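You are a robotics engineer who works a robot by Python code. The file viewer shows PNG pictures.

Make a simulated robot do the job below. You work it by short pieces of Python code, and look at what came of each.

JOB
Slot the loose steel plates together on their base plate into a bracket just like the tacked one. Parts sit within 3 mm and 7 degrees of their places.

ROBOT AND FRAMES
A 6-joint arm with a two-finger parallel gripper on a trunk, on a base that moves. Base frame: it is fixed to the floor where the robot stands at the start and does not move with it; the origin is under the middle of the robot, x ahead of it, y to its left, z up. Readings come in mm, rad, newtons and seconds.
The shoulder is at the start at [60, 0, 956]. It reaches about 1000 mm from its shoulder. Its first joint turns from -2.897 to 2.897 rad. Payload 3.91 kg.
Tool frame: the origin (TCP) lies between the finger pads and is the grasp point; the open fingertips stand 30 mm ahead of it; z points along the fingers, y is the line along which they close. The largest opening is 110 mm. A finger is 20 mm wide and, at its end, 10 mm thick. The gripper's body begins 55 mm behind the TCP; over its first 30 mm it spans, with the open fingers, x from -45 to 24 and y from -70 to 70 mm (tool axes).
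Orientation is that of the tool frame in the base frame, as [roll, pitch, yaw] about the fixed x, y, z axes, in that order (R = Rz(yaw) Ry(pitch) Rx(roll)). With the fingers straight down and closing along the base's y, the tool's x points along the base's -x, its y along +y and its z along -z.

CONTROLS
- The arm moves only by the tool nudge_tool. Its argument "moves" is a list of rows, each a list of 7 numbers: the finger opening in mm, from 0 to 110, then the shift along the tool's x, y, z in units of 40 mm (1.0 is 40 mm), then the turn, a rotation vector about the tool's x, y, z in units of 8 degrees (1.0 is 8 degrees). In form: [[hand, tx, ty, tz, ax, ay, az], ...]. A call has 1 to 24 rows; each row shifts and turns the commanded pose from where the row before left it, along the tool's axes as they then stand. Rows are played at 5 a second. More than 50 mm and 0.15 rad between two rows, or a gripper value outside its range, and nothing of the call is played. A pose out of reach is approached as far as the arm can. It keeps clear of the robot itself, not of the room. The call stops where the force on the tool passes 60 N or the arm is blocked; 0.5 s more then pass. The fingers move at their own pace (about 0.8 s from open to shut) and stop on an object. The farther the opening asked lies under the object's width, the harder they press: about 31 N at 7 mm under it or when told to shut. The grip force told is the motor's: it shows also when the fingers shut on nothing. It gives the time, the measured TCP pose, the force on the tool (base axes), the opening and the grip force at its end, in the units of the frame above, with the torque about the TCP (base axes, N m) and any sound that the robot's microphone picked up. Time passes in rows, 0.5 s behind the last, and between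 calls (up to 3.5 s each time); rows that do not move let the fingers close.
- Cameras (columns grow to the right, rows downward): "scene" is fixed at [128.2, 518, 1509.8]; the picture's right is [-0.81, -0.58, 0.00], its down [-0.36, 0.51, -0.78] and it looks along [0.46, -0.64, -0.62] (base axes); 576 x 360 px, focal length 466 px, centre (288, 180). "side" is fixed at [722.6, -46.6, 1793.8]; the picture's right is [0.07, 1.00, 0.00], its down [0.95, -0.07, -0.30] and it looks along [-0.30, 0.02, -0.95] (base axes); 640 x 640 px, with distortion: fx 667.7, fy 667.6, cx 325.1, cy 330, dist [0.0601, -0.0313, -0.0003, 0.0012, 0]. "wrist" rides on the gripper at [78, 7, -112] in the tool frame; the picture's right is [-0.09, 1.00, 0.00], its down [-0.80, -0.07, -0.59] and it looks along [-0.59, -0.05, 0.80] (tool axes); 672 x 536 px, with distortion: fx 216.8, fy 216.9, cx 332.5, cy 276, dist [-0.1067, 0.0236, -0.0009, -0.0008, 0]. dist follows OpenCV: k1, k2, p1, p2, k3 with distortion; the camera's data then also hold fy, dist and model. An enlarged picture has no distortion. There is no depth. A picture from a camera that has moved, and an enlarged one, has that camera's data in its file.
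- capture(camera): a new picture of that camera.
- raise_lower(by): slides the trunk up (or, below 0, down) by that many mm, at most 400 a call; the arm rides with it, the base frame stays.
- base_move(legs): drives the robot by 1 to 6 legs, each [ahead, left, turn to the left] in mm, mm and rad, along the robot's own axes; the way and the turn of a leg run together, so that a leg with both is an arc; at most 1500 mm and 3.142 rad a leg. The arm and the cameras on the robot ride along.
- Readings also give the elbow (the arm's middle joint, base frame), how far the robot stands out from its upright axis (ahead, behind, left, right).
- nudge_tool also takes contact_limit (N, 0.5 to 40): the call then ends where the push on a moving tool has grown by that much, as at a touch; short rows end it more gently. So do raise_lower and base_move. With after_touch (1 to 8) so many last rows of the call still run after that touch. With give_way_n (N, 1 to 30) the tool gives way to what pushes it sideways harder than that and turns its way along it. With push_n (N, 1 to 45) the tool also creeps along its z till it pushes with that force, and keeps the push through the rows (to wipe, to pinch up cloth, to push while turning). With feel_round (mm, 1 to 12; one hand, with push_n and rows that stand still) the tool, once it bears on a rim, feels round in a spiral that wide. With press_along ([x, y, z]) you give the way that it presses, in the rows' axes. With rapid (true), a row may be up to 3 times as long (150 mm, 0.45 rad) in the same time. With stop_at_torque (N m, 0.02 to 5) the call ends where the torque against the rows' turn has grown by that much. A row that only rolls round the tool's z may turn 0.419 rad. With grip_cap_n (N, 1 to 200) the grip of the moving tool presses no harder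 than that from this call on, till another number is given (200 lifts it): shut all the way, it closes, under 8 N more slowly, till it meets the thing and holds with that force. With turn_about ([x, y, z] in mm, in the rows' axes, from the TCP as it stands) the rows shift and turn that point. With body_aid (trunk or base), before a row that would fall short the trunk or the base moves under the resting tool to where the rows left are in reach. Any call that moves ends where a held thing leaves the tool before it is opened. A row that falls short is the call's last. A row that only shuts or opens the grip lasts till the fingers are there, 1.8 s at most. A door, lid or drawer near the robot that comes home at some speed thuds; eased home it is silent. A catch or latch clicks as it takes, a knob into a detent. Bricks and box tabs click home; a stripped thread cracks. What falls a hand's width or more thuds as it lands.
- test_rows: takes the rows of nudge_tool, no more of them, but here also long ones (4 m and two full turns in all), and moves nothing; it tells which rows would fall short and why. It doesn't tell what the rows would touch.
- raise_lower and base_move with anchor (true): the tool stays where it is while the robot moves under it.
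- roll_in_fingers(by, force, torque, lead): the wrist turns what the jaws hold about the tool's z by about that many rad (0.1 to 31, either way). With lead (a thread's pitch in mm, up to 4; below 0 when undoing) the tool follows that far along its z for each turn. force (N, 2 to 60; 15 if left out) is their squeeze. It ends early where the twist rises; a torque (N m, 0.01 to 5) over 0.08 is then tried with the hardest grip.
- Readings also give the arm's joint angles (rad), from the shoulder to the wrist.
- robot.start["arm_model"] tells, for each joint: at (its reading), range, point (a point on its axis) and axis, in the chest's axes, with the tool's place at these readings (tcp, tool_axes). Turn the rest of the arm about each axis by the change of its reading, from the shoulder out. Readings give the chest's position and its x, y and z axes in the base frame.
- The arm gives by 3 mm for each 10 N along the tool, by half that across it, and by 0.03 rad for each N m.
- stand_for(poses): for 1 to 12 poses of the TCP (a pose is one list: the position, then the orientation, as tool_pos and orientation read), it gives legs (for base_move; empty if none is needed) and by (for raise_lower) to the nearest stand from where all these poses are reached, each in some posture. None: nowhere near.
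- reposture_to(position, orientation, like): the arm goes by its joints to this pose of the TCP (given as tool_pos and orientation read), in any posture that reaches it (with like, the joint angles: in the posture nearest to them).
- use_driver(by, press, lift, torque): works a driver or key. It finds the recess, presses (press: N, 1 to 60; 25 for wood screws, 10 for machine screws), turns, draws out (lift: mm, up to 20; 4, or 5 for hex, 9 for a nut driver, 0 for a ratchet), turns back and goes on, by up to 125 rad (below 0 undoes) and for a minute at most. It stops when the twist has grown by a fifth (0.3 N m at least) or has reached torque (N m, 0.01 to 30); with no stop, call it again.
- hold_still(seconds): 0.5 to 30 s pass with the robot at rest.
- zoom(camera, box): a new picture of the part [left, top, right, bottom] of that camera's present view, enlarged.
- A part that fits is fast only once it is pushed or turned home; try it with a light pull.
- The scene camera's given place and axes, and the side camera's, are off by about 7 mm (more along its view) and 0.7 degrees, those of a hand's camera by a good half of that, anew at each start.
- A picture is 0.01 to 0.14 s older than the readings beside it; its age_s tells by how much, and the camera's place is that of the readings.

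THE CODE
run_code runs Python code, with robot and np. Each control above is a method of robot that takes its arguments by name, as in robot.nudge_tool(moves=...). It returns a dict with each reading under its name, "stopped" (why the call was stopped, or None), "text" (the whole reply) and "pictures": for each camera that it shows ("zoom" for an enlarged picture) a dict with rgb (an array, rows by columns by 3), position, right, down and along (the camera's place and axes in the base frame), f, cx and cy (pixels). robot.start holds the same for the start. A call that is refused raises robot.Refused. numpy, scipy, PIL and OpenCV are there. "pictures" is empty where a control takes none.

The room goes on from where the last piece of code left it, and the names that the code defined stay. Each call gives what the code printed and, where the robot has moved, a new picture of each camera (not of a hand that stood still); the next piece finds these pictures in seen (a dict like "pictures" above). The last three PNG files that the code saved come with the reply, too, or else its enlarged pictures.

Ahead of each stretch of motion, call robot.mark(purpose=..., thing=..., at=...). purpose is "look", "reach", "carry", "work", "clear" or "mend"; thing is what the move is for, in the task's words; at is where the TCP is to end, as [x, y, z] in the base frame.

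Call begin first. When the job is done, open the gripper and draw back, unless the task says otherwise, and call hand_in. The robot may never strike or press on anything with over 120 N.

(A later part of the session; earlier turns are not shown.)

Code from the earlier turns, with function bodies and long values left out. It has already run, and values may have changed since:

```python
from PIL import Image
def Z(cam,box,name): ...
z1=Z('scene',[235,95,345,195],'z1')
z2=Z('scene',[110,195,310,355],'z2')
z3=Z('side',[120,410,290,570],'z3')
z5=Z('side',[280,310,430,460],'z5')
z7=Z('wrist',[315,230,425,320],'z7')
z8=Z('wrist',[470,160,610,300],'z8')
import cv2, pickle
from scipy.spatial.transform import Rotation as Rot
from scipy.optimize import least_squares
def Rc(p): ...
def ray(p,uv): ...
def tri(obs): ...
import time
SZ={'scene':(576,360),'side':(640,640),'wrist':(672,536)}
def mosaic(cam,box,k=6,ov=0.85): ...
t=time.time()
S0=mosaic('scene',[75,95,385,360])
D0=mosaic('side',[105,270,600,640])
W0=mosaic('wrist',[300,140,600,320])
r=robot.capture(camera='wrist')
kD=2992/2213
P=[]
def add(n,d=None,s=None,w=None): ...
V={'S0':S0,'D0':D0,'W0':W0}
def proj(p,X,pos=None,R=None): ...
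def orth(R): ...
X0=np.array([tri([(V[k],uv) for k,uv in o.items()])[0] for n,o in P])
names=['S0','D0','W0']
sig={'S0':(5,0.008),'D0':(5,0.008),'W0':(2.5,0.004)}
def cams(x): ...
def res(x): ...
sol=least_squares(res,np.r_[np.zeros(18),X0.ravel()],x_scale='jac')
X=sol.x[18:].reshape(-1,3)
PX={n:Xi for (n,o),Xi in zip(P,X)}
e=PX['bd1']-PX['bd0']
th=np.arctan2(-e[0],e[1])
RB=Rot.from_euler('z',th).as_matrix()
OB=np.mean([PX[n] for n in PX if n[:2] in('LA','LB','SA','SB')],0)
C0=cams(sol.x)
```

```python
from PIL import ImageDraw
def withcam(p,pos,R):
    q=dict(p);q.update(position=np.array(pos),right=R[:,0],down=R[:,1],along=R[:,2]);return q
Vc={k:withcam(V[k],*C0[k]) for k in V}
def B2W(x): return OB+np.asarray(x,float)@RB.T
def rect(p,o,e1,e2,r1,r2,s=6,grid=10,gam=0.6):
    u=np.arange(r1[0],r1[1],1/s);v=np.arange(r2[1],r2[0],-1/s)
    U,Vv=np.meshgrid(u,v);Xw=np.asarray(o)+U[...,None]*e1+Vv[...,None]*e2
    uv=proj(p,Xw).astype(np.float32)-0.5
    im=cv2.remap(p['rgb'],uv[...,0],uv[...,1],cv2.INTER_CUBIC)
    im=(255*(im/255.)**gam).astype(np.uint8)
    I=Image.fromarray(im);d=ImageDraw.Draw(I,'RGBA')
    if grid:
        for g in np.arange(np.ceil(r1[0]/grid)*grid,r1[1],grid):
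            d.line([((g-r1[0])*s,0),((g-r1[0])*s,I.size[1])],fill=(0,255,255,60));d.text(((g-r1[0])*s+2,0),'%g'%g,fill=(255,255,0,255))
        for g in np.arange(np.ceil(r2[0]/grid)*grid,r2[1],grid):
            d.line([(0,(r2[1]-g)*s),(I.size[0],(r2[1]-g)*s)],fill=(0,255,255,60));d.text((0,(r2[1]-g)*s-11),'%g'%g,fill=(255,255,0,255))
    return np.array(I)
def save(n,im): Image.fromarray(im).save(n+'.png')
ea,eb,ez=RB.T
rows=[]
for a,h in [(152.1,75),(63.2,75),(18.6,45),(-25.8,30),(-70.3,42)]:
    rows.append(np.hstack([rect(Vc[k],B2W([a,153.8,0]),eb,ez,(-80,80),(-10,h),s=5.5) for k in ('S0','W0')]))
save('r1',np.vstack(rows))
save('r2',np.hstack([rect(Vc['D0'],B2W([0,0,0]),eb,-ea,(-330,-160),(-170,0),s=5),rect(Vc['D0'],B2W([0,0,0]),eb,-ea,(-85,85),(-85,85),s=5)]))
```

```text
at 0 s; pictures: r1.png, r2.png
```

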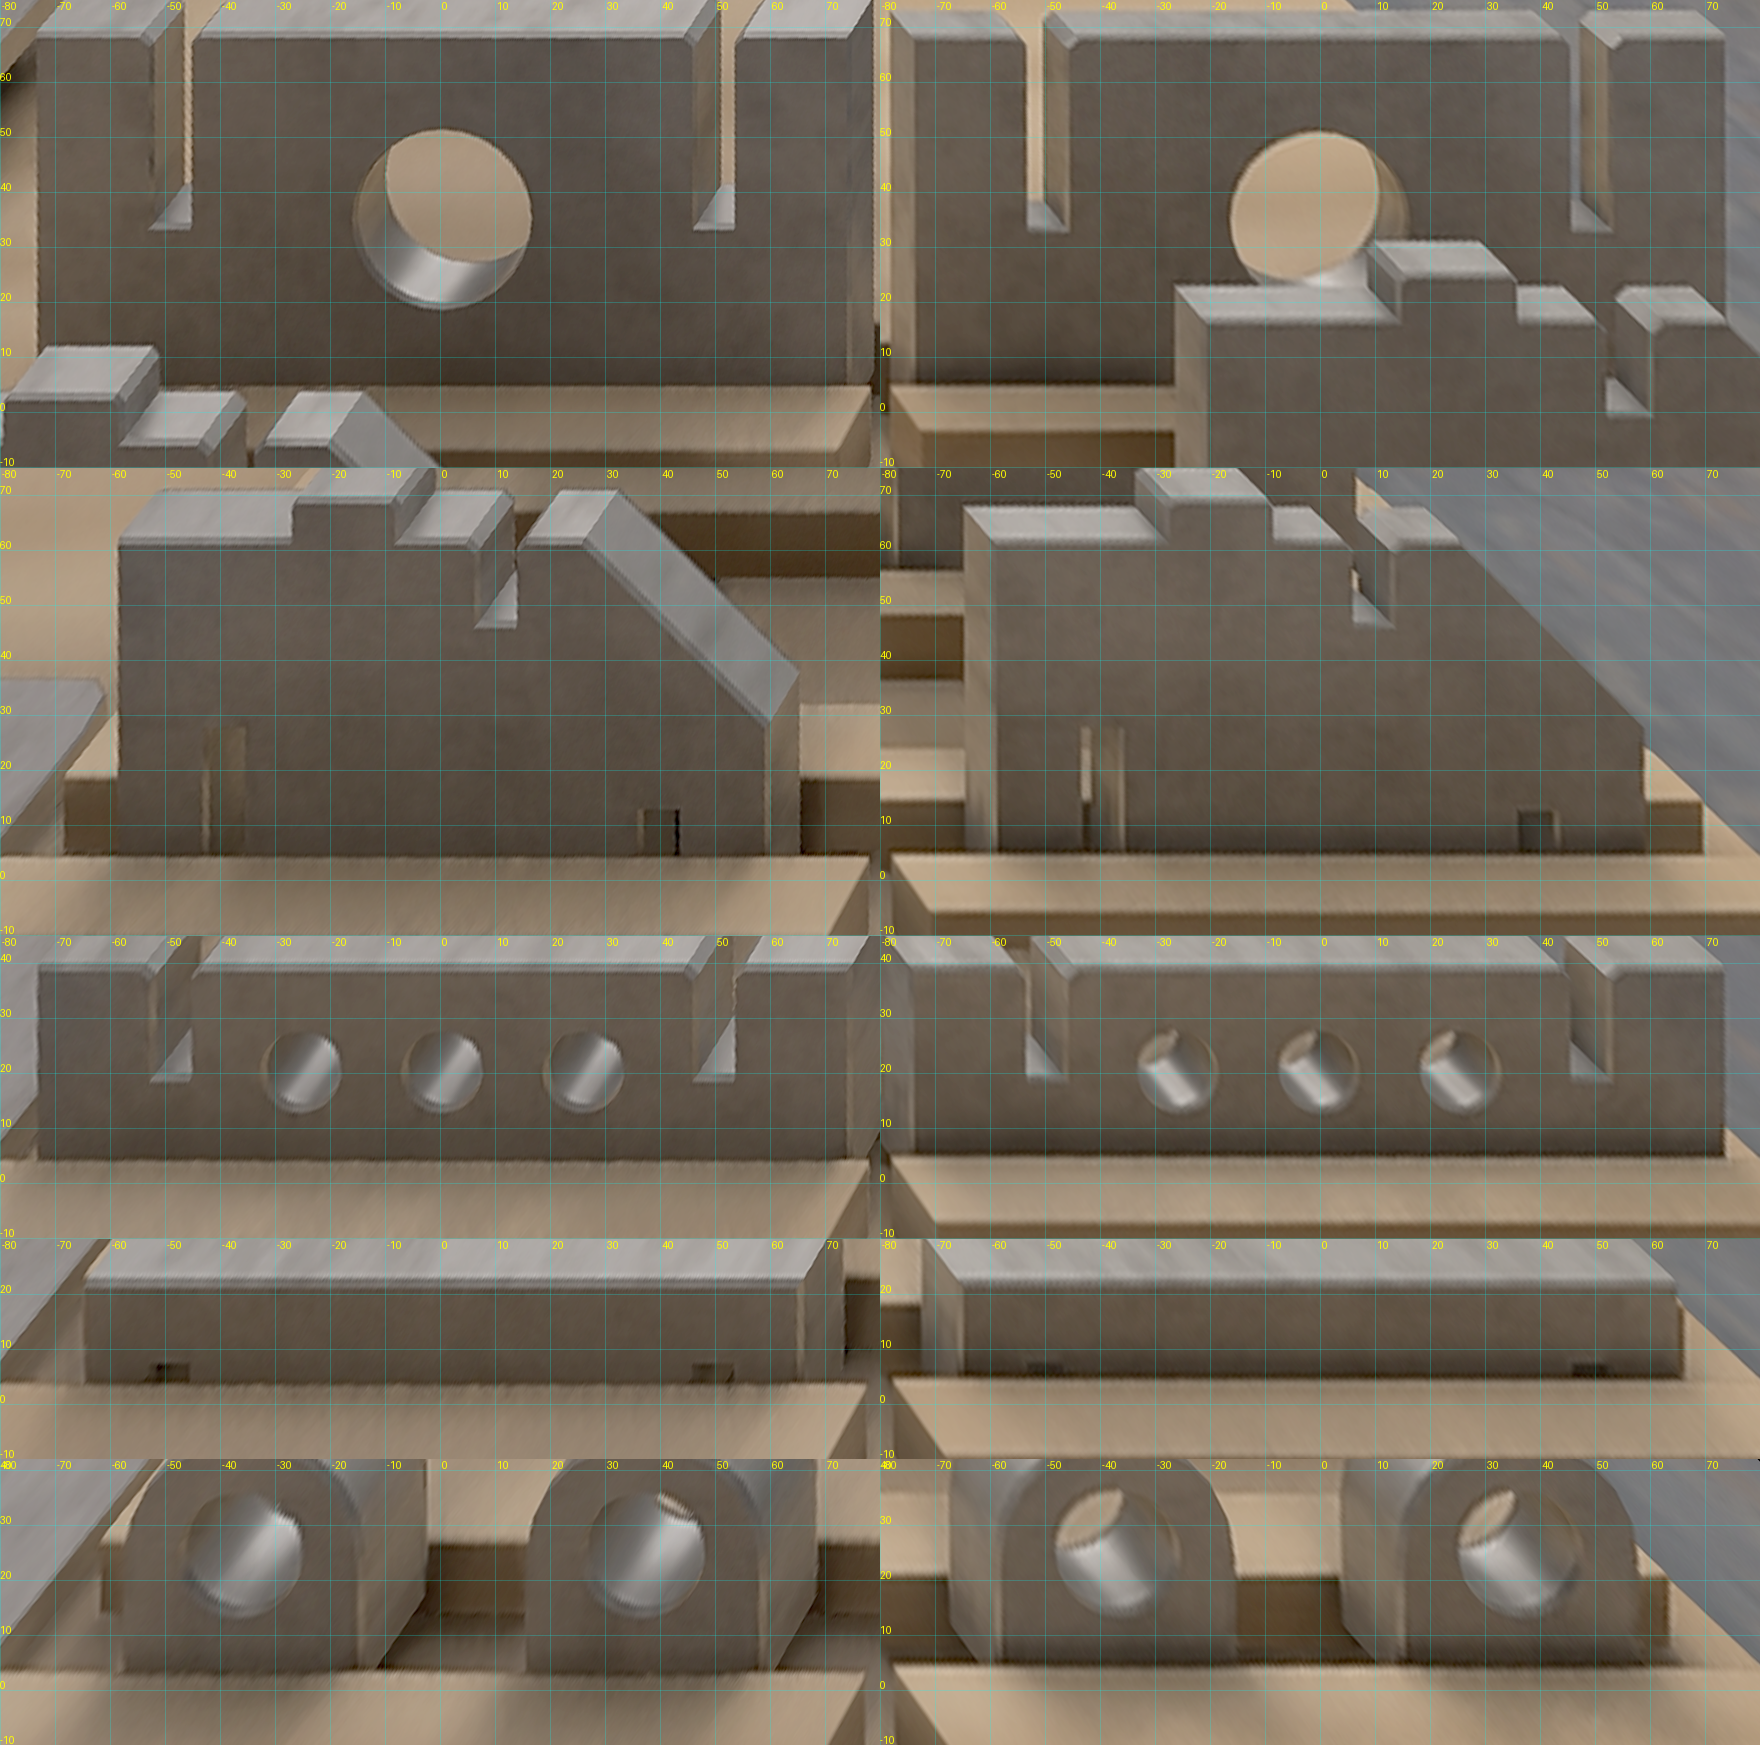

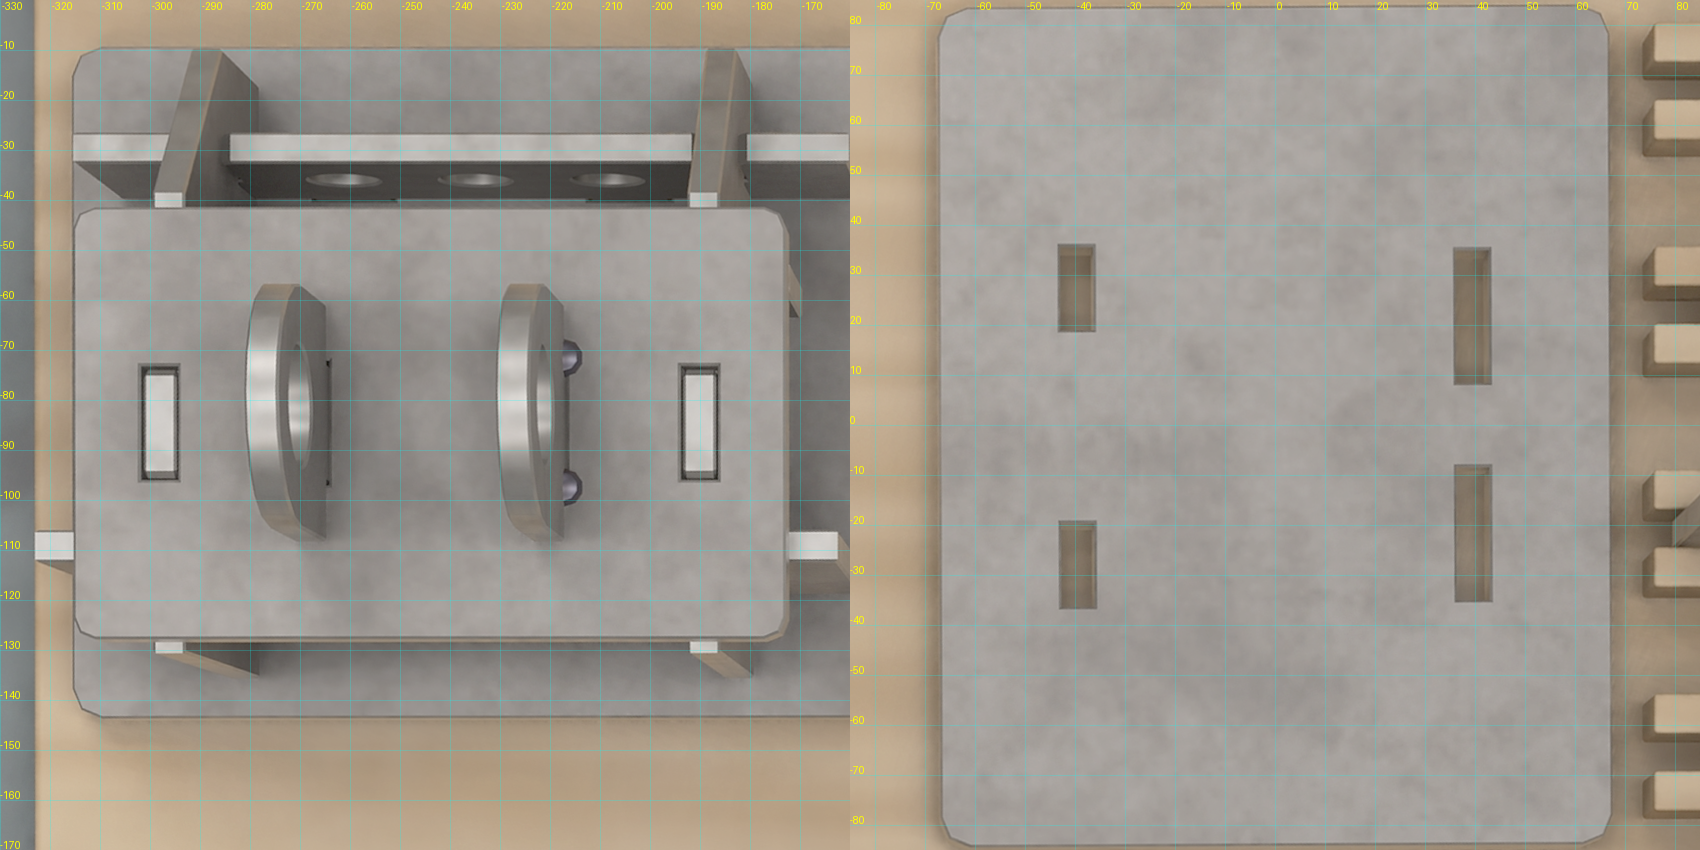

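```python
from scipy.ndimage import map_coordinates, gaussian_filter
DIM=dict(t=6.0,c=0.5,WL=74.2,NX=49.4,NW=3.7,TH=68.7,TN=34.0,LH=39.1,LN=19.2,TAB=7.5,
 SL=59.5,SH=69.3,STH=7.3,STC=-17.3,STW=10.0,SBC=9.9,SBD=15.3,WY=39.5,SN1=36,SN2=21,SSX=26.5,SSZ=37,
 BL=65.3,BH=29.6,BN=15.3,LW=22,LC=25.2,LR=11,PA=84,PB=67,PT=8,LSC=21.7,LSW=13.6,SSC=27.6,SSW=8.7,SW=3.65,
 TA=65.5,TB=39.5,TS1=10.8,TS2=11.8,TLX=21.7,THZ=35.5,THR=16,LHZ=20.7,LHR=7.2,LHX=25.6)
def circ(cx,cz,r,n=24): a=-np.arange(n)*2*np.pi/n;return np.c_[cx+r*np.cos(a),cz+r*np.sin(a)]
def rhole(cx,cz,a,b): return np.array([[cx-a,cz-b],[cx-a,cz+b],[cx+a,cz+b],[cx+a,cz-b]])
def rrect(a,b,r):
    k=r*(1-np.sqrt(.5));return np.array([[-a+r,-b],[a-r,-b],[a-k,-b+k],[a,-b+r],[a,b-r],[a-k,b-k],[a-r,b],[-a+r,b],[-a+k,b-k],[-a,b-r],[-a,-b+r],[-a+k,-b+k]])
def shape(kind,D):
    # loops in (u,w); local axes: x=u, y=normal, z=w. outer CCW, holes CW
    g=type('g',(),D);h=1.5
    if kind in('tall','low'):
        H,N,tc,tw=(g.TH,g.TN,g.LSC,g.LSW-0.7) if kind=='tall' else (g.LH,g.LN,g.SSC,g.SSW-0.7)
        o=[[-g.WL,0]]
        for s in(-1,1): o+=[[s*tc-tw,0],[s*tc-tw,-g.TAB+h],[s*tc-tw+h,-g.TAB],[s*tc+tw-h,-g.TAB],[s*tc+tw,-g.TAB+h],[s*tc+tw,0]]
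        o+=[[g.WL,0],[g.WL,H]]
        for s in(1,-1): x=s*g.NX;o+=[[x+g.NW+h,H],[x+g.NW,H-h],[x+g.NW,N],[x-g.NW,N],[x-g.NW,H-h],[x-g.NW-h,H]]
        o+=[[-g.WL,H]]
        return [np.array(o)]+([circ(0,g.THZ,g.THR)] if kind=='tall' else [circ(s*g.LHX,g.LHZ,g.LHR,16) for s in(-1,0,1)]),g.t
    if kind=='side':
        o=[[-g.SL,0]]
        for x,N in((-g.WY,g.SN1),(g.WY,g.SN2)): o+=[[x-g.NW-h,0],[x-g.NW,h],[x-g.NW,N],[x+g.NW,N],[x+g.NW,h],[x+g.NW+h,0]]
        H=g.SH;x=g.SBC;N=H-g.SBD
        o+=[[g.SL,0],[g.SL,g.SSZ],[g.SSX,H],[x+g.NW+h,H],[x+g.NW,H-h],[x+g.NW,N],[x-g.NW,N],[x-g.NW,H-h],[x-g.NW-h,H]]
        x=g.STC;w=g.STW;T=H+g.STH
        o+=[[x+w,H],[x+w,T-h],[x+w-h,T],[x-w+h,T],[x-w,T-h],[x-w,H],[-g.SL,H]]
        return [np.array(o)],g.t
    if kind=='bar':
        o=[[-g.BL,0]]
        for x in(-g.NX,g.NX): o+=[[x-g.NW-h,0],[x-g.NW,h],[x-g.NW,g.BN],[x+g.NW,g.BN],[x+g.NW,h],[x+g.NW+h,0]]
        return [np.array(o+[[g.BL,0],[g.BL,g.BH],[-g.BL,g.BH]])],g.t
    if kind=='lug':
        w=g.TS2-0.8;a=np.linspace(0,np.pi,13)
        o=[[-g.LW,0],[-w,0],[-w,-g.TAB+h],[-w+h,-g.TAB],[w-h,-g.TAB],[w,-g.TAB+h],[w,0],[g.LW,0]]+list(np.c_[g.LW*np.cos(a),g.LC+g.LW*np.sin(a)])
        return [np.array(o),circ(0,g.LC,g.LR,20)],g.t
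    if kind=='base': return [rrect(g.PA,g.PB,6)]+[rhole(s*g.LSC,g.WY,g.LSW,g.SW) for s in(-1,1)]+[rhole(s*g.SSC,-g.WY,g.SSW,g.SW) for s in(-1,1)],g.PT
    if kind=='sbase': return [rrect(g.PA,g.PB,6)],g.PT
    if kind=='top': return [rrect(g.TA,g.TB,4)]+[rhole(s*g.NX,0,g.SW,g.TS1) for s in(-1,1)]+[rhole(s*g.TLX,0,g.SW,g.TS2) for s in(-1,1)],g.PT
def Tm(R=np.eye(3),p=(0,0,0)): T=np.eye(4);T[:3,:3]=R;T[:3,3]=p;return T
def rz(d): return Rot.from_euler('z',d,degrees=True).as_matrix()
FLAT=np.array([[1,0,0],[0,0,1],[0,-1,0.]])  # local x->x, local z->y, local y->-z
def ap(T,X): return np.asarray(X,float)@T[:3,:3].T+T[:3,3]
inv=np.linalg.inv
def segs(kind,D):
    L,t=shape(kind,D);A=np.vstack(L);B=np.vstack([np.roll(l,-1,0) for l in L]);return A,B,t
def inside(kind,D,uw):
    A,B,t=segs(kind,D);u=uw[:,0:1];w=uw[:,1:2]
    with np.errstate(all='ignore'):
        cr=((A[:,1]>w)!=(B[:,1]>w))&(u<A[:,0]+(w-A[:,1])*(B[:,0]-A[:,0])/(B[:,1]-A[:,1]))
    return cr.sum(1)%2==1
def occluded(X,cam,parts,boxes,D,eps=1.0):
    d=cam-X;Ld=np.linalg.norm(d,axis=1);d=d/Ld[:,None];occ=np.zeros(len(X),bool)
    for n,(k,T) in parts.items():
        t=shape(k,D)[1];x=ap(inv(T),X);e=d@T[:3,:3]
        for y in np.linspace(-t/2+.3,t/2-.3,7):
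            with np.errstate(all='ignore'): s=(y-x[:,1])/e[:,1]
            ok=(s>eps)&(s<Ld)&~occ
            if ok.any(): q=x[ok]+s[ok,None]*e[ok];occ[np.where(ok)[0][inside(k,D,q[:,[0,2]])]]=True
        for s in np.arange(2,160,2.5):
            q=x+s*e;ok=(abs(q[:,1])<t/2-.3)&~occ
            if ok.any(): occ[np.where(ok)[0][inside(k,D,q[ok][:,[0,2]])]]=True
    for T,lo,hi in boxes:
        x=ap(inv(T),X);e=d@T[:3,:3]
        with np.errstate(all='ignore'): a=(np.array(lo)-x)/e;b=(np.array(hi)-x)/e
        s0=np.minimum(a,b).max(1);s1=np.maximum(a,b).min(1);occ|=(s0<s1)&(s1>0)&(s0<Ld)
    return occ
def lpts(kind,D,S):
    A,B,t=segs(kind,D);i=S[:,0].astype(int);e=B[i]-A[i];q=A[i]+S[:,1:2]*e;e=e/np.linalg.norm(e,axis=1)[:,None];m=np.c_[e[:,1],-e[:,0]]
    c=D['c'];q=q-m*c*S[:,3:4];y=S[:,2]*(t/2-c*(1-S[:,3]))
    return np.c_[q[:,0],y,q[:,1]],np.c_[e[:,0],0*y,e[:,1]],np.c_[m[:,0],0*y,m[:,1]]
def samples(kind,T,D,cam,step=1.5):
    A,B,t=segs(kind,D);S=[]
    for i,l in enumerate(np.linalg.norm(B-A,axis=1)):
        if l<2.5: continue
        n=max(1,int((l-2)/step))
        for f in (np.arange(n)+.5)/n:
            for s in(-1,1): S.append([i,(1+f*(l-2))/l,s,.5,1])
    S=np.array(S);x,e,m=lpts(kind,D,S);v=ap(inv(T),cam)-x;v/=np.linalg.norm(v,axis=1)[:,None]
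    vf=v[:,1]*S[:,2];vr=(v*m).sum(1);vc=vf+vr
    S[:,3]=np.where((vf>0)&(vr>0),.5,np.where(vf>0,np.where(vc>0,0,1),np.where(vc>0,1,0)))
    S[:,4]=np.where((vf>0)&(vr>0),.6,1)
    return S[(vf>0)|(vr>0)]
def measure(p,name,parts,boxes,D,rad_mm=1.2,thr=2.0):
    k,T=parts[name];S=samples(k,T,D,p['position']);x,e,m=lpts(k,D,S);X=ap(T,x)
    dep=(X-p['position'])@p['along'];uv=proj(p,X);H,W=p['rgb'].shape[:2]
    ok=(dep>20)&(uv[:,0]>12)&(uv[:,0]<W-12)&(uv[:,1]>12)&(uv[:,1]<H-12)
    if ok.sum()==0: return None
    ok[ok]=~occluded(X[ok],p['position'],parts,boxes,D)
    if ok.sum()==0: return None
    S,X,uv,dep,e=S[ok],X[ok],uv[ok],dep[ok],e[ok]
    tg=proj(p,X+0.1*e@T[:3,:3].T)-uv;tg/=np.linalg.norm(tg,axis=1)[:,None];nr=np.c_[-tg[:,1],tg[:,0]]
    sc=p['f']/dep;R=int(np.ceil(rad_mm*sc.max()))+2;o=np.arange(-R-3,R+3.01,.5)
    prof=0
    for a in(-2,-1,0,1,2):
        q=(uv[:,None]+o[None,:,None]*nr[:,None]+a*tg[:,None]-.5).astype(np.float32)
        prof=prof+cv2.remap(p['rgb'],q[...,0],q[...,1],cv2.INTER_LINEAR).astype(float)/5
    blk=(prof.sum(2)<3).any(1)|((prof[...,1]>1.25*prof[...,0]+3)&(abs(o)[None]<rad_mm*sc[:,None]+1)).any(1)
    prof=255*(prof/255)**.6
    G=np.linalg.norm(gaussian_filter(prof,(0,1.5,0),order=(0,1,0)),axis=2)*2
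    Gw=G*np.exp(-.5*(o[None]/(rad_mm*sc[:,None]))**2)*(abs(o)[None]<=rad_mm*sc[:,None]+.5)
    pk=np.zeros_like(G,bool);pk[:,1:-1]=(G[:,1:-1]>=G[:,2:])&(G[:,1:-1]>G[:,:-2])
    j=np.clip((Gw*pk).argmax(1),1,len(o)-2);i=np.arange(len(j));g0,g1,g2=G[i,j-1],G[i,j],G[i,j+1]
    off=o[j]+.25*(g0-g2)/np.minimum(g0-2*g1+g2,-1e-6)
    ok=((Gw*pk)[i,j]>0)&(g1>thr)&~blk
    if ok.sum()==0: return None
    return dict(S=S[ok],uv=(uv+off[:,None]*nr)[ok],n=nr[ok],w=(S[:,4]*np.minimum(1,g1/8))[ok],sc=sc[ok])
def eres(p,k,T,D,M):
    return ((proj(p,ap(T,lpts(k,D,M['S'])[0]))-M['uv'])*M['n']).sum(1)/M['sc']
def rob(r,s=0.2): return np.sign(r)*np.sqrt(np.log1p((r/s)**2))
def overlay(p,parts,boxes,D,names=None,crop=None,up=1,gam=.7,pad=40):
    pts=[]
    for n in names or parts:
        k,T=parts[n];S=samples(k,T,D,p['position'],1.0);X=ap(T,lpts(k,D,S)[0]);X=X[(X-p['position'])@p['along']>20]
        pts.append(proj(p,X[~occluded(X,p['position'],parts,boxes,D)]))
    H,W=p['rgb'].shape[:2];al=np.vstack(pts)
    if crop is None: crop=[max(0,int(al[:,0].min()-pad)),max(0,int(al[:,1].min()-pad)),min(W,int(al[:,0].max()+pad)),min(H,int(al[:,1].max()+pad))]
    im=(255*(p['rgb'][crop[1]:crop[3],crop[0]:crop[2]]/255.)**gam).astype(np.uint8);im=cv2.resize(im,None,fx=up,fy=up,interpolation=cv2.INTER_CUBIC if up>=1 else cv2.INTER_AREA)
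    cols=[(255,0,0),(0,255,0),(0,255,255),(255,0,255),(255,255,0),(60,120,255)]
    for i,q in enumerate(pts):
        for u,v in np.clip(((q-crop[:2])*up-.5)*8,-1e6,1e6): cv2.circle(im,(int(u),int(v)),6,cols[i%6],-1,cv2.LINE_AA,3)
    return im
TB=Tm(RB,OB)
def asm(Tb,D):
    # Tb: assembly frame (base top centre; x along walls, y toward tall wall)
    g=type('g',(),D);z=g.SH
    return dict(tall=('tall',Tb@Tm(p=[0,g.WY,0])),low=('low',Tb@Tm(p=[0,-g.WY,0])),sideA=('side',Tb@Tm(rz(-90),[g.NX,0,0])),sideB=('side',Tb@Tm(rz(-90),[-g.NX,0,0])),
      bar=('bar',Tb@Tm(p=[0,-g.SBC,z-g.SBD-g.BN])),top=('top',Tb@Tm(FLAT,[0,-g.STC,z+g.PT/2])),lugA=('lug',Tb@Tm(rz(90),[g.TLX,-g.STC,z+g.PT])),lugB=('lug',Tb@Tm(rz(90),[-g.TLX,-g.STC,z+g.PT])))
PARTS=dict(base=('base',TB@Tm(rz(-.15)@FLAT,[0,0,-4])),top=('top',TB@Tm(rz(90)@FLAT,[174.8,-38.8,10])),
 tall=('tall',TB@Tm(rz(90),[155.1,153.8,-.5])),sideA=('side',TB@Tm(rz(90),[110.6,153.8,-8])),sideB=('side',TB@Tm(rz(90),[66.1,153.8,-8])),
 low=('low',TB@Tm(rz(90),[21.6,153.8,-.5])),bar=('bar',TB@Tm(rz(90),[-22.9,153.8,-8])),lugA=('lug',TB@Tm(rz(90),[-67.4,117.3,-.5])),lugB=('lug',TB@Tm(rz(90),[-67.4,190.3,-.5])))
Ts=TB@Tm(rz(-90),[76.4,-231.7,0])
for n,v in asm(Ts,DIM).items(): PARTS['s_'+n]=v
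PARTS['s_base']=('sbase',Ts@Tm(FLAT,[0,0,-4]))
def rails(TB): return [(TB@Tm(p=[155.1-44.5*i+s*7.7,153.8,0]),[-4.5,-79,-8],[4.5,79,4.8]) for i in range(6) for s in(-1,1)]
RAILS=rails(TB)
save('o1',overlay(Vc['S0'],PARTS,RAILS,DIM))
```

```text
at 0 s; pictures: o1.png
```

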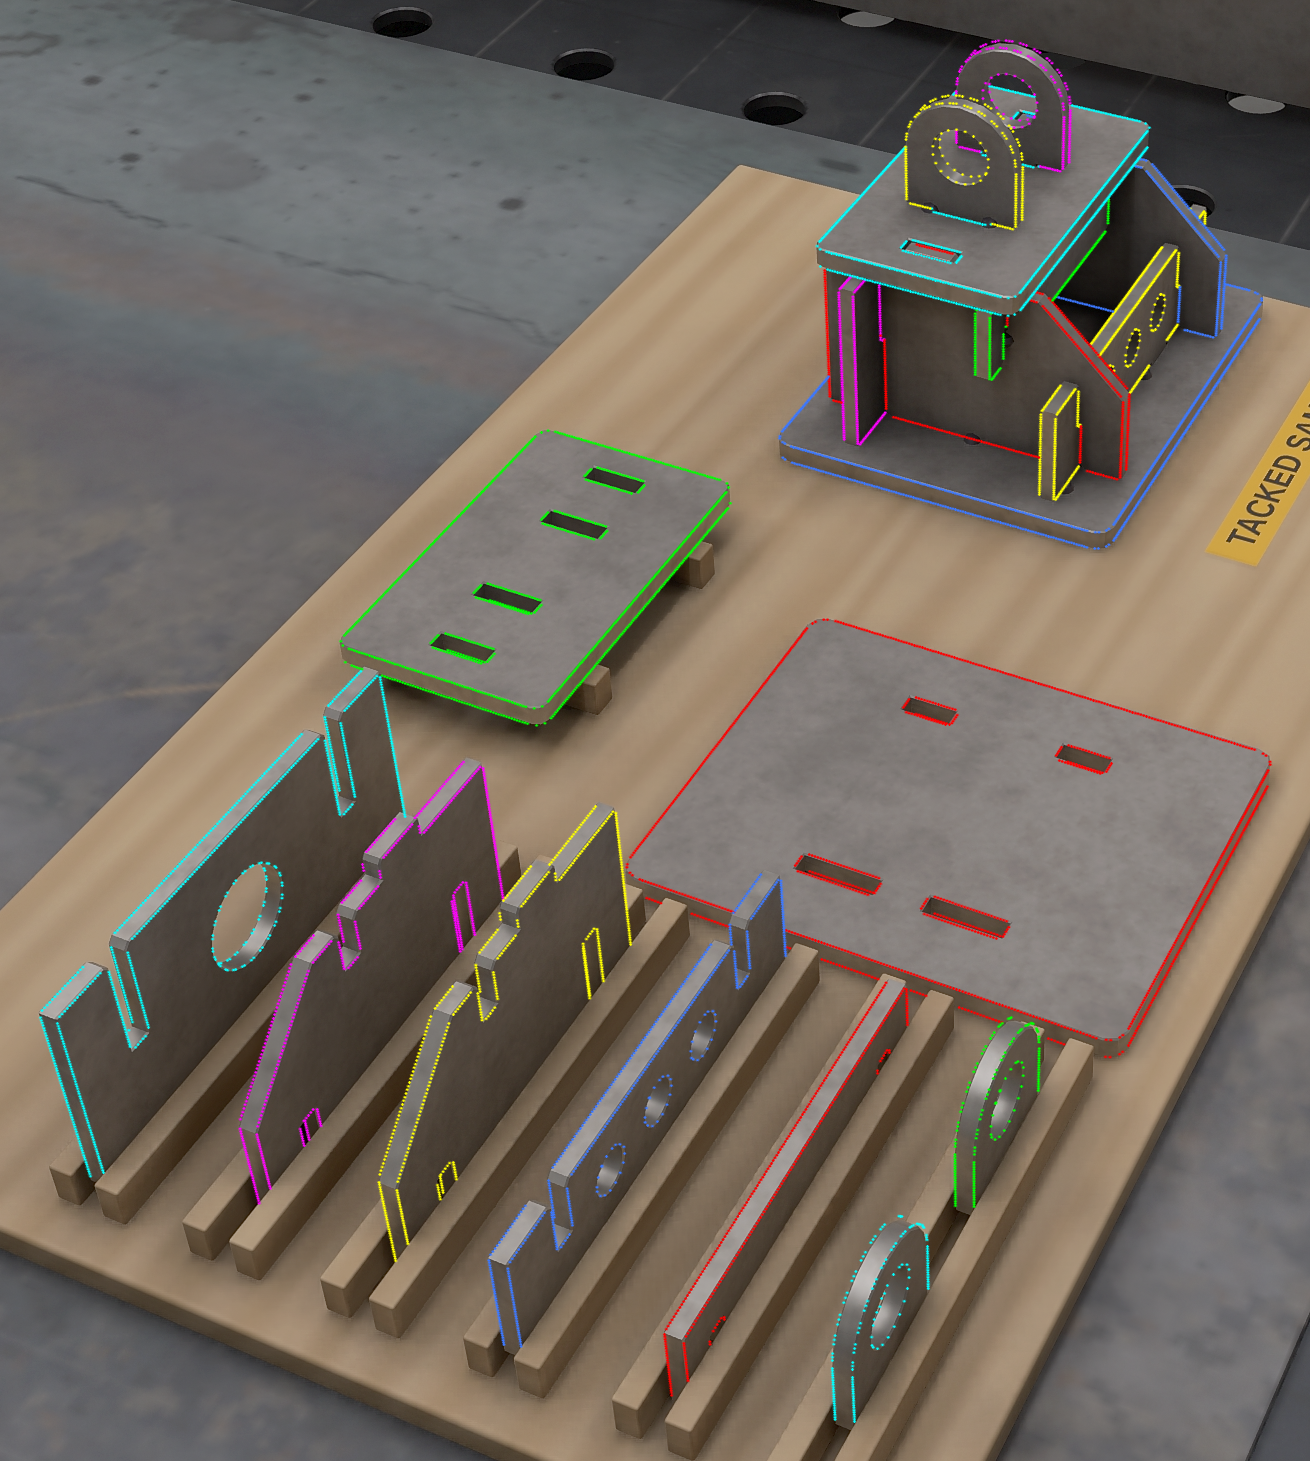

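```python
DF0=mosaic('side',[0,110,170,220]);save('f1',(255*(DF0['rgb']/255)**.6).astype(np.uint8))
WF0=mosaic('wrist',[180,220,510,330]);save('f2',(255*(WF0['rgb']/255)**.6).astype(np.uint8))
def pose(r): return Tm(Rot.from_euler('xyz',r['orientation']).as_matrix(),r['tool_pos'])
T0=pose(robot.start);print(robot.start['tool_pos'],robot.start['orientation'])
print(inv(T0)@Tm(Rc(W0),W0['position']))
for s in(-1,1):
  for x in(-10,10):
    X=ap(T0,[x,55*s,30]);print(s,x,proj(withcam(DF0,*C0['D0']),X),proj(DF0,X),proj(WF0,X))
```

```text
[363.1, -270.3, 1211.0] [3.141, -0.001, -3.141]
[[  -0.089   -0.801   -0.592   77.907]
 [   0.996   -0.072   -0.053    6.712]
 [  -0.001   -0.594    0.804 -111.018]
 [   0.       0.       0.       1.   ]]
-1 -10 [135.621 631.497] [153.012 561.871] [545.721 301.892]
-1 10 [142.843 526.597] [160.055 457.306] [500.379 166.089]
1 -10 [788.433 586.35 ] [803.575 519.412] [1391.689  237.002]
1 10 [789.767 482.242] [804.946 415.574] [1410.921   90.919]
at 0 s; pictures: f1.png
```

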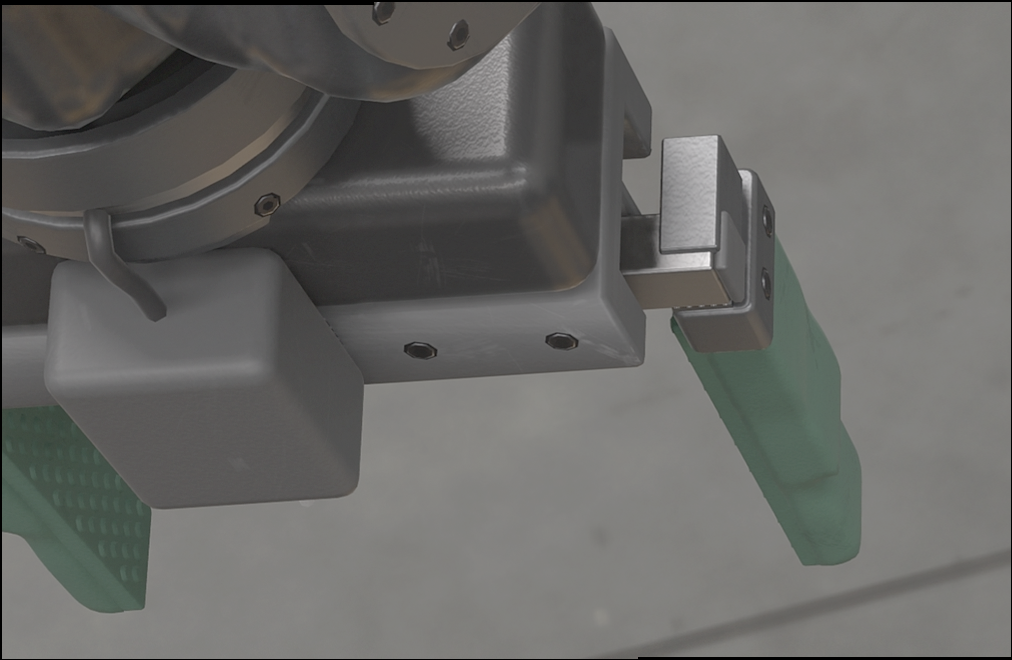

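View /workdir/runs/start0/f2.png

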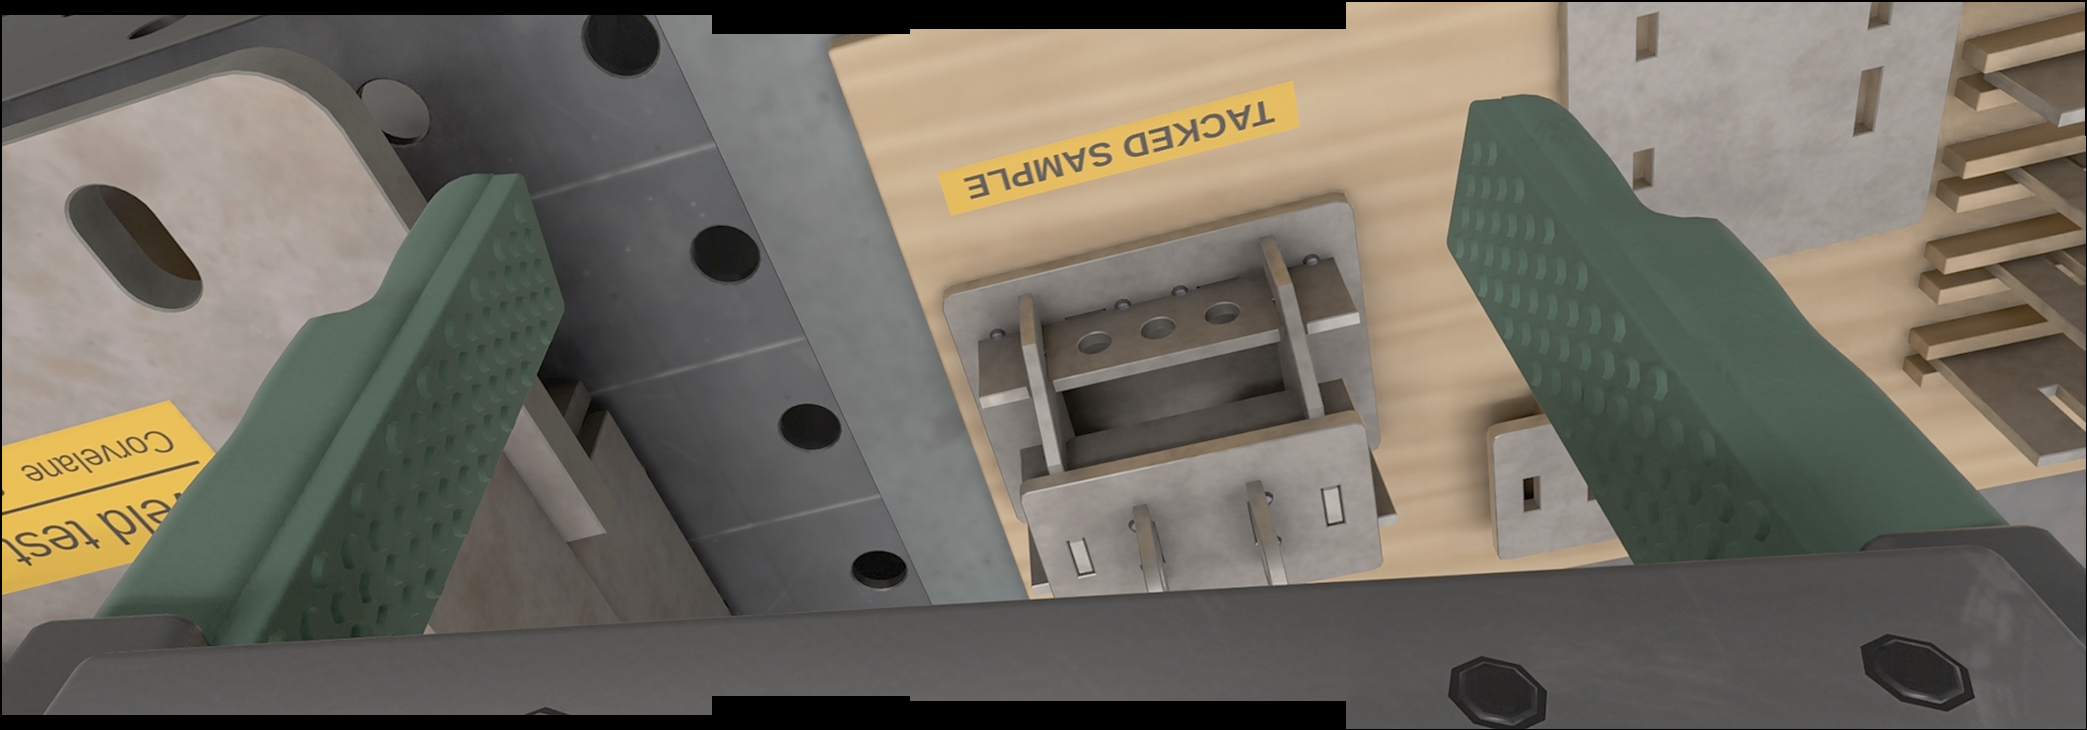

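```python
def camT(p): return Tm(orth(Rc(p)),p['position'])
def setT(p,T): return withcam(p,T[:3,3],T[:3,:3])
def dT(x): return Tm(Rot.from_rotvec(np.asarray(x[3:6])*.01).as_matrix(),x[:3])
def pert(T,x): return Tm(Rot.from_rotvec(np.asarray(x[3:6])*.01).as_matrix()@T[:3,:3],T[:3,3]+x[:3])
def gripboxes(T,op):
    h=op/2
    B=[(T,[-11,h,-60],[11,h+12,31]),(T,[-11,-h-12,-60],[11,-h,31]),(T,[-13,h,-60],[13,h+22,8]),(T,[-13,-h-22,-60],[13,-h,8]),
       (T,[-27,-73,-125],[27,73,-52]),(T,[-48,-22,-115],[0,22,-52]),(T,[-17,-h-26,-100],[17,h+26,-45]),(T,[-55,-60,-300],[55,60,-110]),(T,[0,-65,-150],[70,65,-75])]
    return B
# model frame: base plate top centre
TM=TB@Tm(rz(-.15))
MP={n:(k,inv(TM)@T) for n,(k,T) in PARTS.items()}
MV={k:setT(Vc[k],inv(TM)@camT(Vc[k])) for k in Vc}
RAILS=rails(inv(TM)@TB)
BAT=[(Tm(p=[174.8,-38.8+s*36,0]),[-48,-6,-8],[48,6,6]) for s in(-1,1)]
BOX={'S0':RAILS+BAT,'D0':RAILS+BAT,'W0':RAILS+BAT+gripboxes(inv(TM)@T0,110)[:6]}
def gfit(MV,MP,D,BOX,dims,rad):
    Ms={(v,n):measure(MV[v],n,MP,BOX[v],D,rad) for v in MV for n in MP};Ms={k:m for k,m in Ms.items() if m}
    vs=list(MV);ns=[n for n in MP if n!='base'];nv,nn=6*len(vs),6*len(ns)
    def un(x):
        Vv={v:setT(MV[v],pert(camT(MV[v]),x[6*i:6*i+6])) for i,v in enumerate(vs)}
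        Pp=dict(MP);Pp.update({n:(MP[n][0],pert(MP[n][1],x[nv+6*i:nv+6*i+6])) for i,n in enumerate(ns)})
        Dd=dict(D);Dd.update({d:D[d]+x[nv+nn+i] for i,d in enumerate(dims)});return Vv,Pp,Dd
    def f(x):
        Vv,Pp,Dd=un(x);r=[rob(eres(Vv[v],*Pp[n],Dd,m))*m['w'] for (v,n),m in Ms.items()]
        r+=[x[:nv]*.01,x[nv:]*.5]
        for n in ns:
            T=Pp[n][1]
            if n in('s_base','top','s_top'): r.append(T[:2,1]*20000)
            elif n.startswith('s_'): r.append(T[:2,2]*10000)
            else: r.append([T[2,0]*5000,T[2,1]*300])
        r.append([(Pp['s_base'][1][2,3]+4)*30])
        return np.concatenate(r)
    s=least_squares(f,np.zeros(nv+nn+len(dims)),x_scale='jac',max_nfev=8)
    Vv,Pp,Dd=un(s.x);print({v:round(float(np.median(abs(np.concatenate([eres(Vv[v],*Pp[n],Dd,m) for (w,n),m in Ms.items() if w==v])))),3) for v in vs})
    return Vv,Pp,Dd
dims=[d for d in DIM if d not in('PA','TAB')]
t=time.time()
for rad in(1.2,0.8): MV,MP,DIM=gfit(MV,MP,DIM,BOX,dims,rad);print(time.time()-t)
print({k:round(float(v),2) for k,v in DIM.items()})
def show(n,T,k=None):
    R=T[:3,:3]@FLAT.T if k in('top','base','sbase') else T[:3,:3]
    print(n,T[:3,3].round(2),Rot.from_matrix(R).as_euler('xyz',degrees=True).round(2))
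for n,(k,T) in MP.items(): show(n,T,k)
```

```text
{'S0': 0.171, 'D0': 0.203, 'W0': 0.168}
12.022067546844482
{'S0': 0.13, 'D0': 0.153, 'W0': 0.138}
24.59559202194214
{'t': 5.64, 'c': -0.1, 'WL': 73.84, 'NX': 49.51, 'NW': 3.75, 'TH': 68.58, 'TN': 33.54, 'LH': 39.0, 'LN': 18.83, 'TAB': 7.5, 'SL': 59.03, 'SH': 69.0, 'STH': 7.6, 'STC': -17.96, 'STW': 9.45, 'SBC': 9.78, 'SBD': 15.23, 'WY': 39.61, 'SN1': 35.39, 'SN2': 20.72, 'SSX': 25.45, 'SSZ': 35.36, 'BL': 65.03, 'BH': 29.16, 'BN': 15.28, 'LW': 21.43, 'LC': 24.05, 'LR': 11.26, 'PA': 84.0, 'PB': 66.95, 'PT': 7.69, 'LSC': 21.76, 'LSW': 13.61, 'SSC': 27.39, 'SSW': 8.64, 'SW': 3.67, 'TA': 64.96, 'TB': 39.2, 'TS1': 10.78, 'TS2': 11.96, 'TLX': 21.69, 'THZ': 35.43, 'THR': 16.25, 'LHZ': 20.55, 'LHR': 7.32, 'LHX': 25.77}
base [ 0.  0. -4.] [0. 0. 0.]
top [175.28 -38.42   9.96] [-0.   -0.   90.17]
tall [155.02 154.26  -0.96] [ 0.09 -0.   90.2 ]
sideA [110.42 154.29  -8.1 ] [ 0.06 -0.01 90.22]
sideB [ 65.84 154.16  -8.01] [ 0.09 -0.   90.22]
low [ 21.29 154.02  -0.7 ] [ 0.21 -0.   90.16]
bar [-23.26 154.01  -8.11] [ 0.18  0.   90.19]
lugA [-67.6  117.23  -0.03] [-0.05  0.   90.05]
lugB [-67.81 190.49  -0.01] [-0.1  -0.   90.12]
s_tall [ 116.61 -231.61    0.22] [ -0.     0.   -89.82]
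s_low [  37.43 -231.97    0.24] [ -0.     0.   -89.88]
s_sideA [  77.27 -281.11    0.44] [  -0.      0.   -179.72]
s_sideB [  76.85 -182.26    0.42] [   0.      0.   -179.86]
s_bar [  67.03 -231.88   40.09] [ -0.    -0.   -89.88]
s_top [  94.62 -231.7    73.41] [  0.    -0.   -89.95]
s_lugA [  94.92 -253.63   77.55] [-0.    0.    0.16]
s_lugB [  94.79 -210.04   77.61] [ 0.   -0.    0.25]
s_base [  76.74 -231.9    -3.96] [  0.     0.   -89.84]
at 0 s; pictures: none, as the robot has not moved
```

```python
def crop(p,b,up=4,g=.6): return cv2.resize((255*(p['rgb'][b[1]:b[3],b[0]:b[2]]/255)**g).astype(np.uint8),None,fx=up,fy=up,interpolation=cv2.INTER_CUBIC)
save('o1',np.vstack([np.hstack([crop(S0,[280,930,430,1080]),crop(D0,[2040,1150,2190,1300]),crop(W0,[1250,920,1400,1070])]),
 np.hstack([crop(S0,[680,590,830,740]),crop(D0,[1260,560,1410,710]),crop(D0,[720,1210,870,1360])])]))
MOUNT0=inv(T0)@camT(W0);MOUNT0[:3,3]=[78,7,-111.5]
FW=[((10,-1),(523,173)),((-10,-1),(565,309)),((10,1),(1470,100)),((-10,1),(1447,244))]
FD=[((-10,-1),(145,609)),((-10,1),(804,565))]
WV=[(T0,camT(MV['W0']))]   # (tool reading, wrist camera in model frame)
def v6(T): return np.r_[T[:3,3],Rot.from_matrix(T[:3,:3]).as_rotvec()*100]
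def calib(verbose=True):
    def un(x): return pert(TM,x[:6]),MOUNT0@dT(x[6:12]),1+x[12]*.01,x[13:16]
    def sc(T,s): T=T.copy();T[:3,3]*=s;return T
    def f(x,pr=False):
        W,Mo,s,g=un(x);r=[x[6:9]/2.5,x[9:12]/.4,[x[12]/.6],W[2,:2]/.0007,(g-[.5,0,0])/[.7,.5,.3]]
        for k in('S0','D0'): e=v6(inv(camT(V[k]))@W@sc(camT(MV[k]),s));r.append(e/[4,4,7,.7,.7,.7]);pr and print(k,e)
        for i,(T,C) in enumerate(WV):
            e=v6(inv(T)@W@sc(C,s)@inv(Mo));r.append(e/[.45,.45,.45,.12,.12,.12]/(2 if i==0 else 1));pr and print('w',i,e)
        tip=lambda a:np.array([a[0]*(1+g[2]/10),a[1]*(55+g[0]),30+g[1]])
        for a,uv in FW: e=proj(setT(WF0,Mo),tip(a))-uv;r.append(e/2);pr and print('fw',e)
        for a,uv in FD: e=proj(setT(DF0,W@sc(camT(MV['D0']),s)),ap(T0,tip(a)))-uv;r.append(e/6);pr and print('fd',e)
        return np.concatenate(r)
    s=least_squares(f,np.zeros(16));f(s.x,verbose);print('x',s.x,'\nsd',np.sqrt(np.diag(inv(s.jac.T@s.jac))))
    return un(s.x)[:3]
TW,MOUNT,SC=calib();show('TW',TW);print(MOUNT,SC)
```

```text
S0 [-0.457  1.83  -1.679 -0.487  1.127 -0.4  ]
D0 [-0.862 -1.733  3.03   0.968  0.041  0.247]
w 0 [-0.666  0.143  0.282  0.004 -0.103 -0.099]
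fw [-0.746  0.507]
fw [ 0.681 -0.445]
fw [ 0.335 -0.937]
fw [-0.747  0.552]
fd [0.284 2.583]
fd [1.415 1.985]
x [ 1.085 -1.948 -6.629  0.005 -0.008  0.189 -4.812 -1.8    4.496 -0.186 -0.023 -0.354  0.489  0.632 -0.211 -0.267] 
sd [1.022 1.226 1.719 0.067 0.068 0.23  0.409 0.462 0.998 0.209 0.224 0.164 0.383 0.346 0.488 0.13 ]
TW [504.94   9.94 875.42] [ 0.   -0.01 11.2 ]
[[  -0.087   -0.8     -0.594   77.21 ]
 [   0.996   -0.069   -0.053    2.101]
 [   0.002   -0.596    0.803 -106.811]
 [   0.       0.       0.       1.   ]] 1.0048858273115322
at 0 s; pictures: o1.png
```

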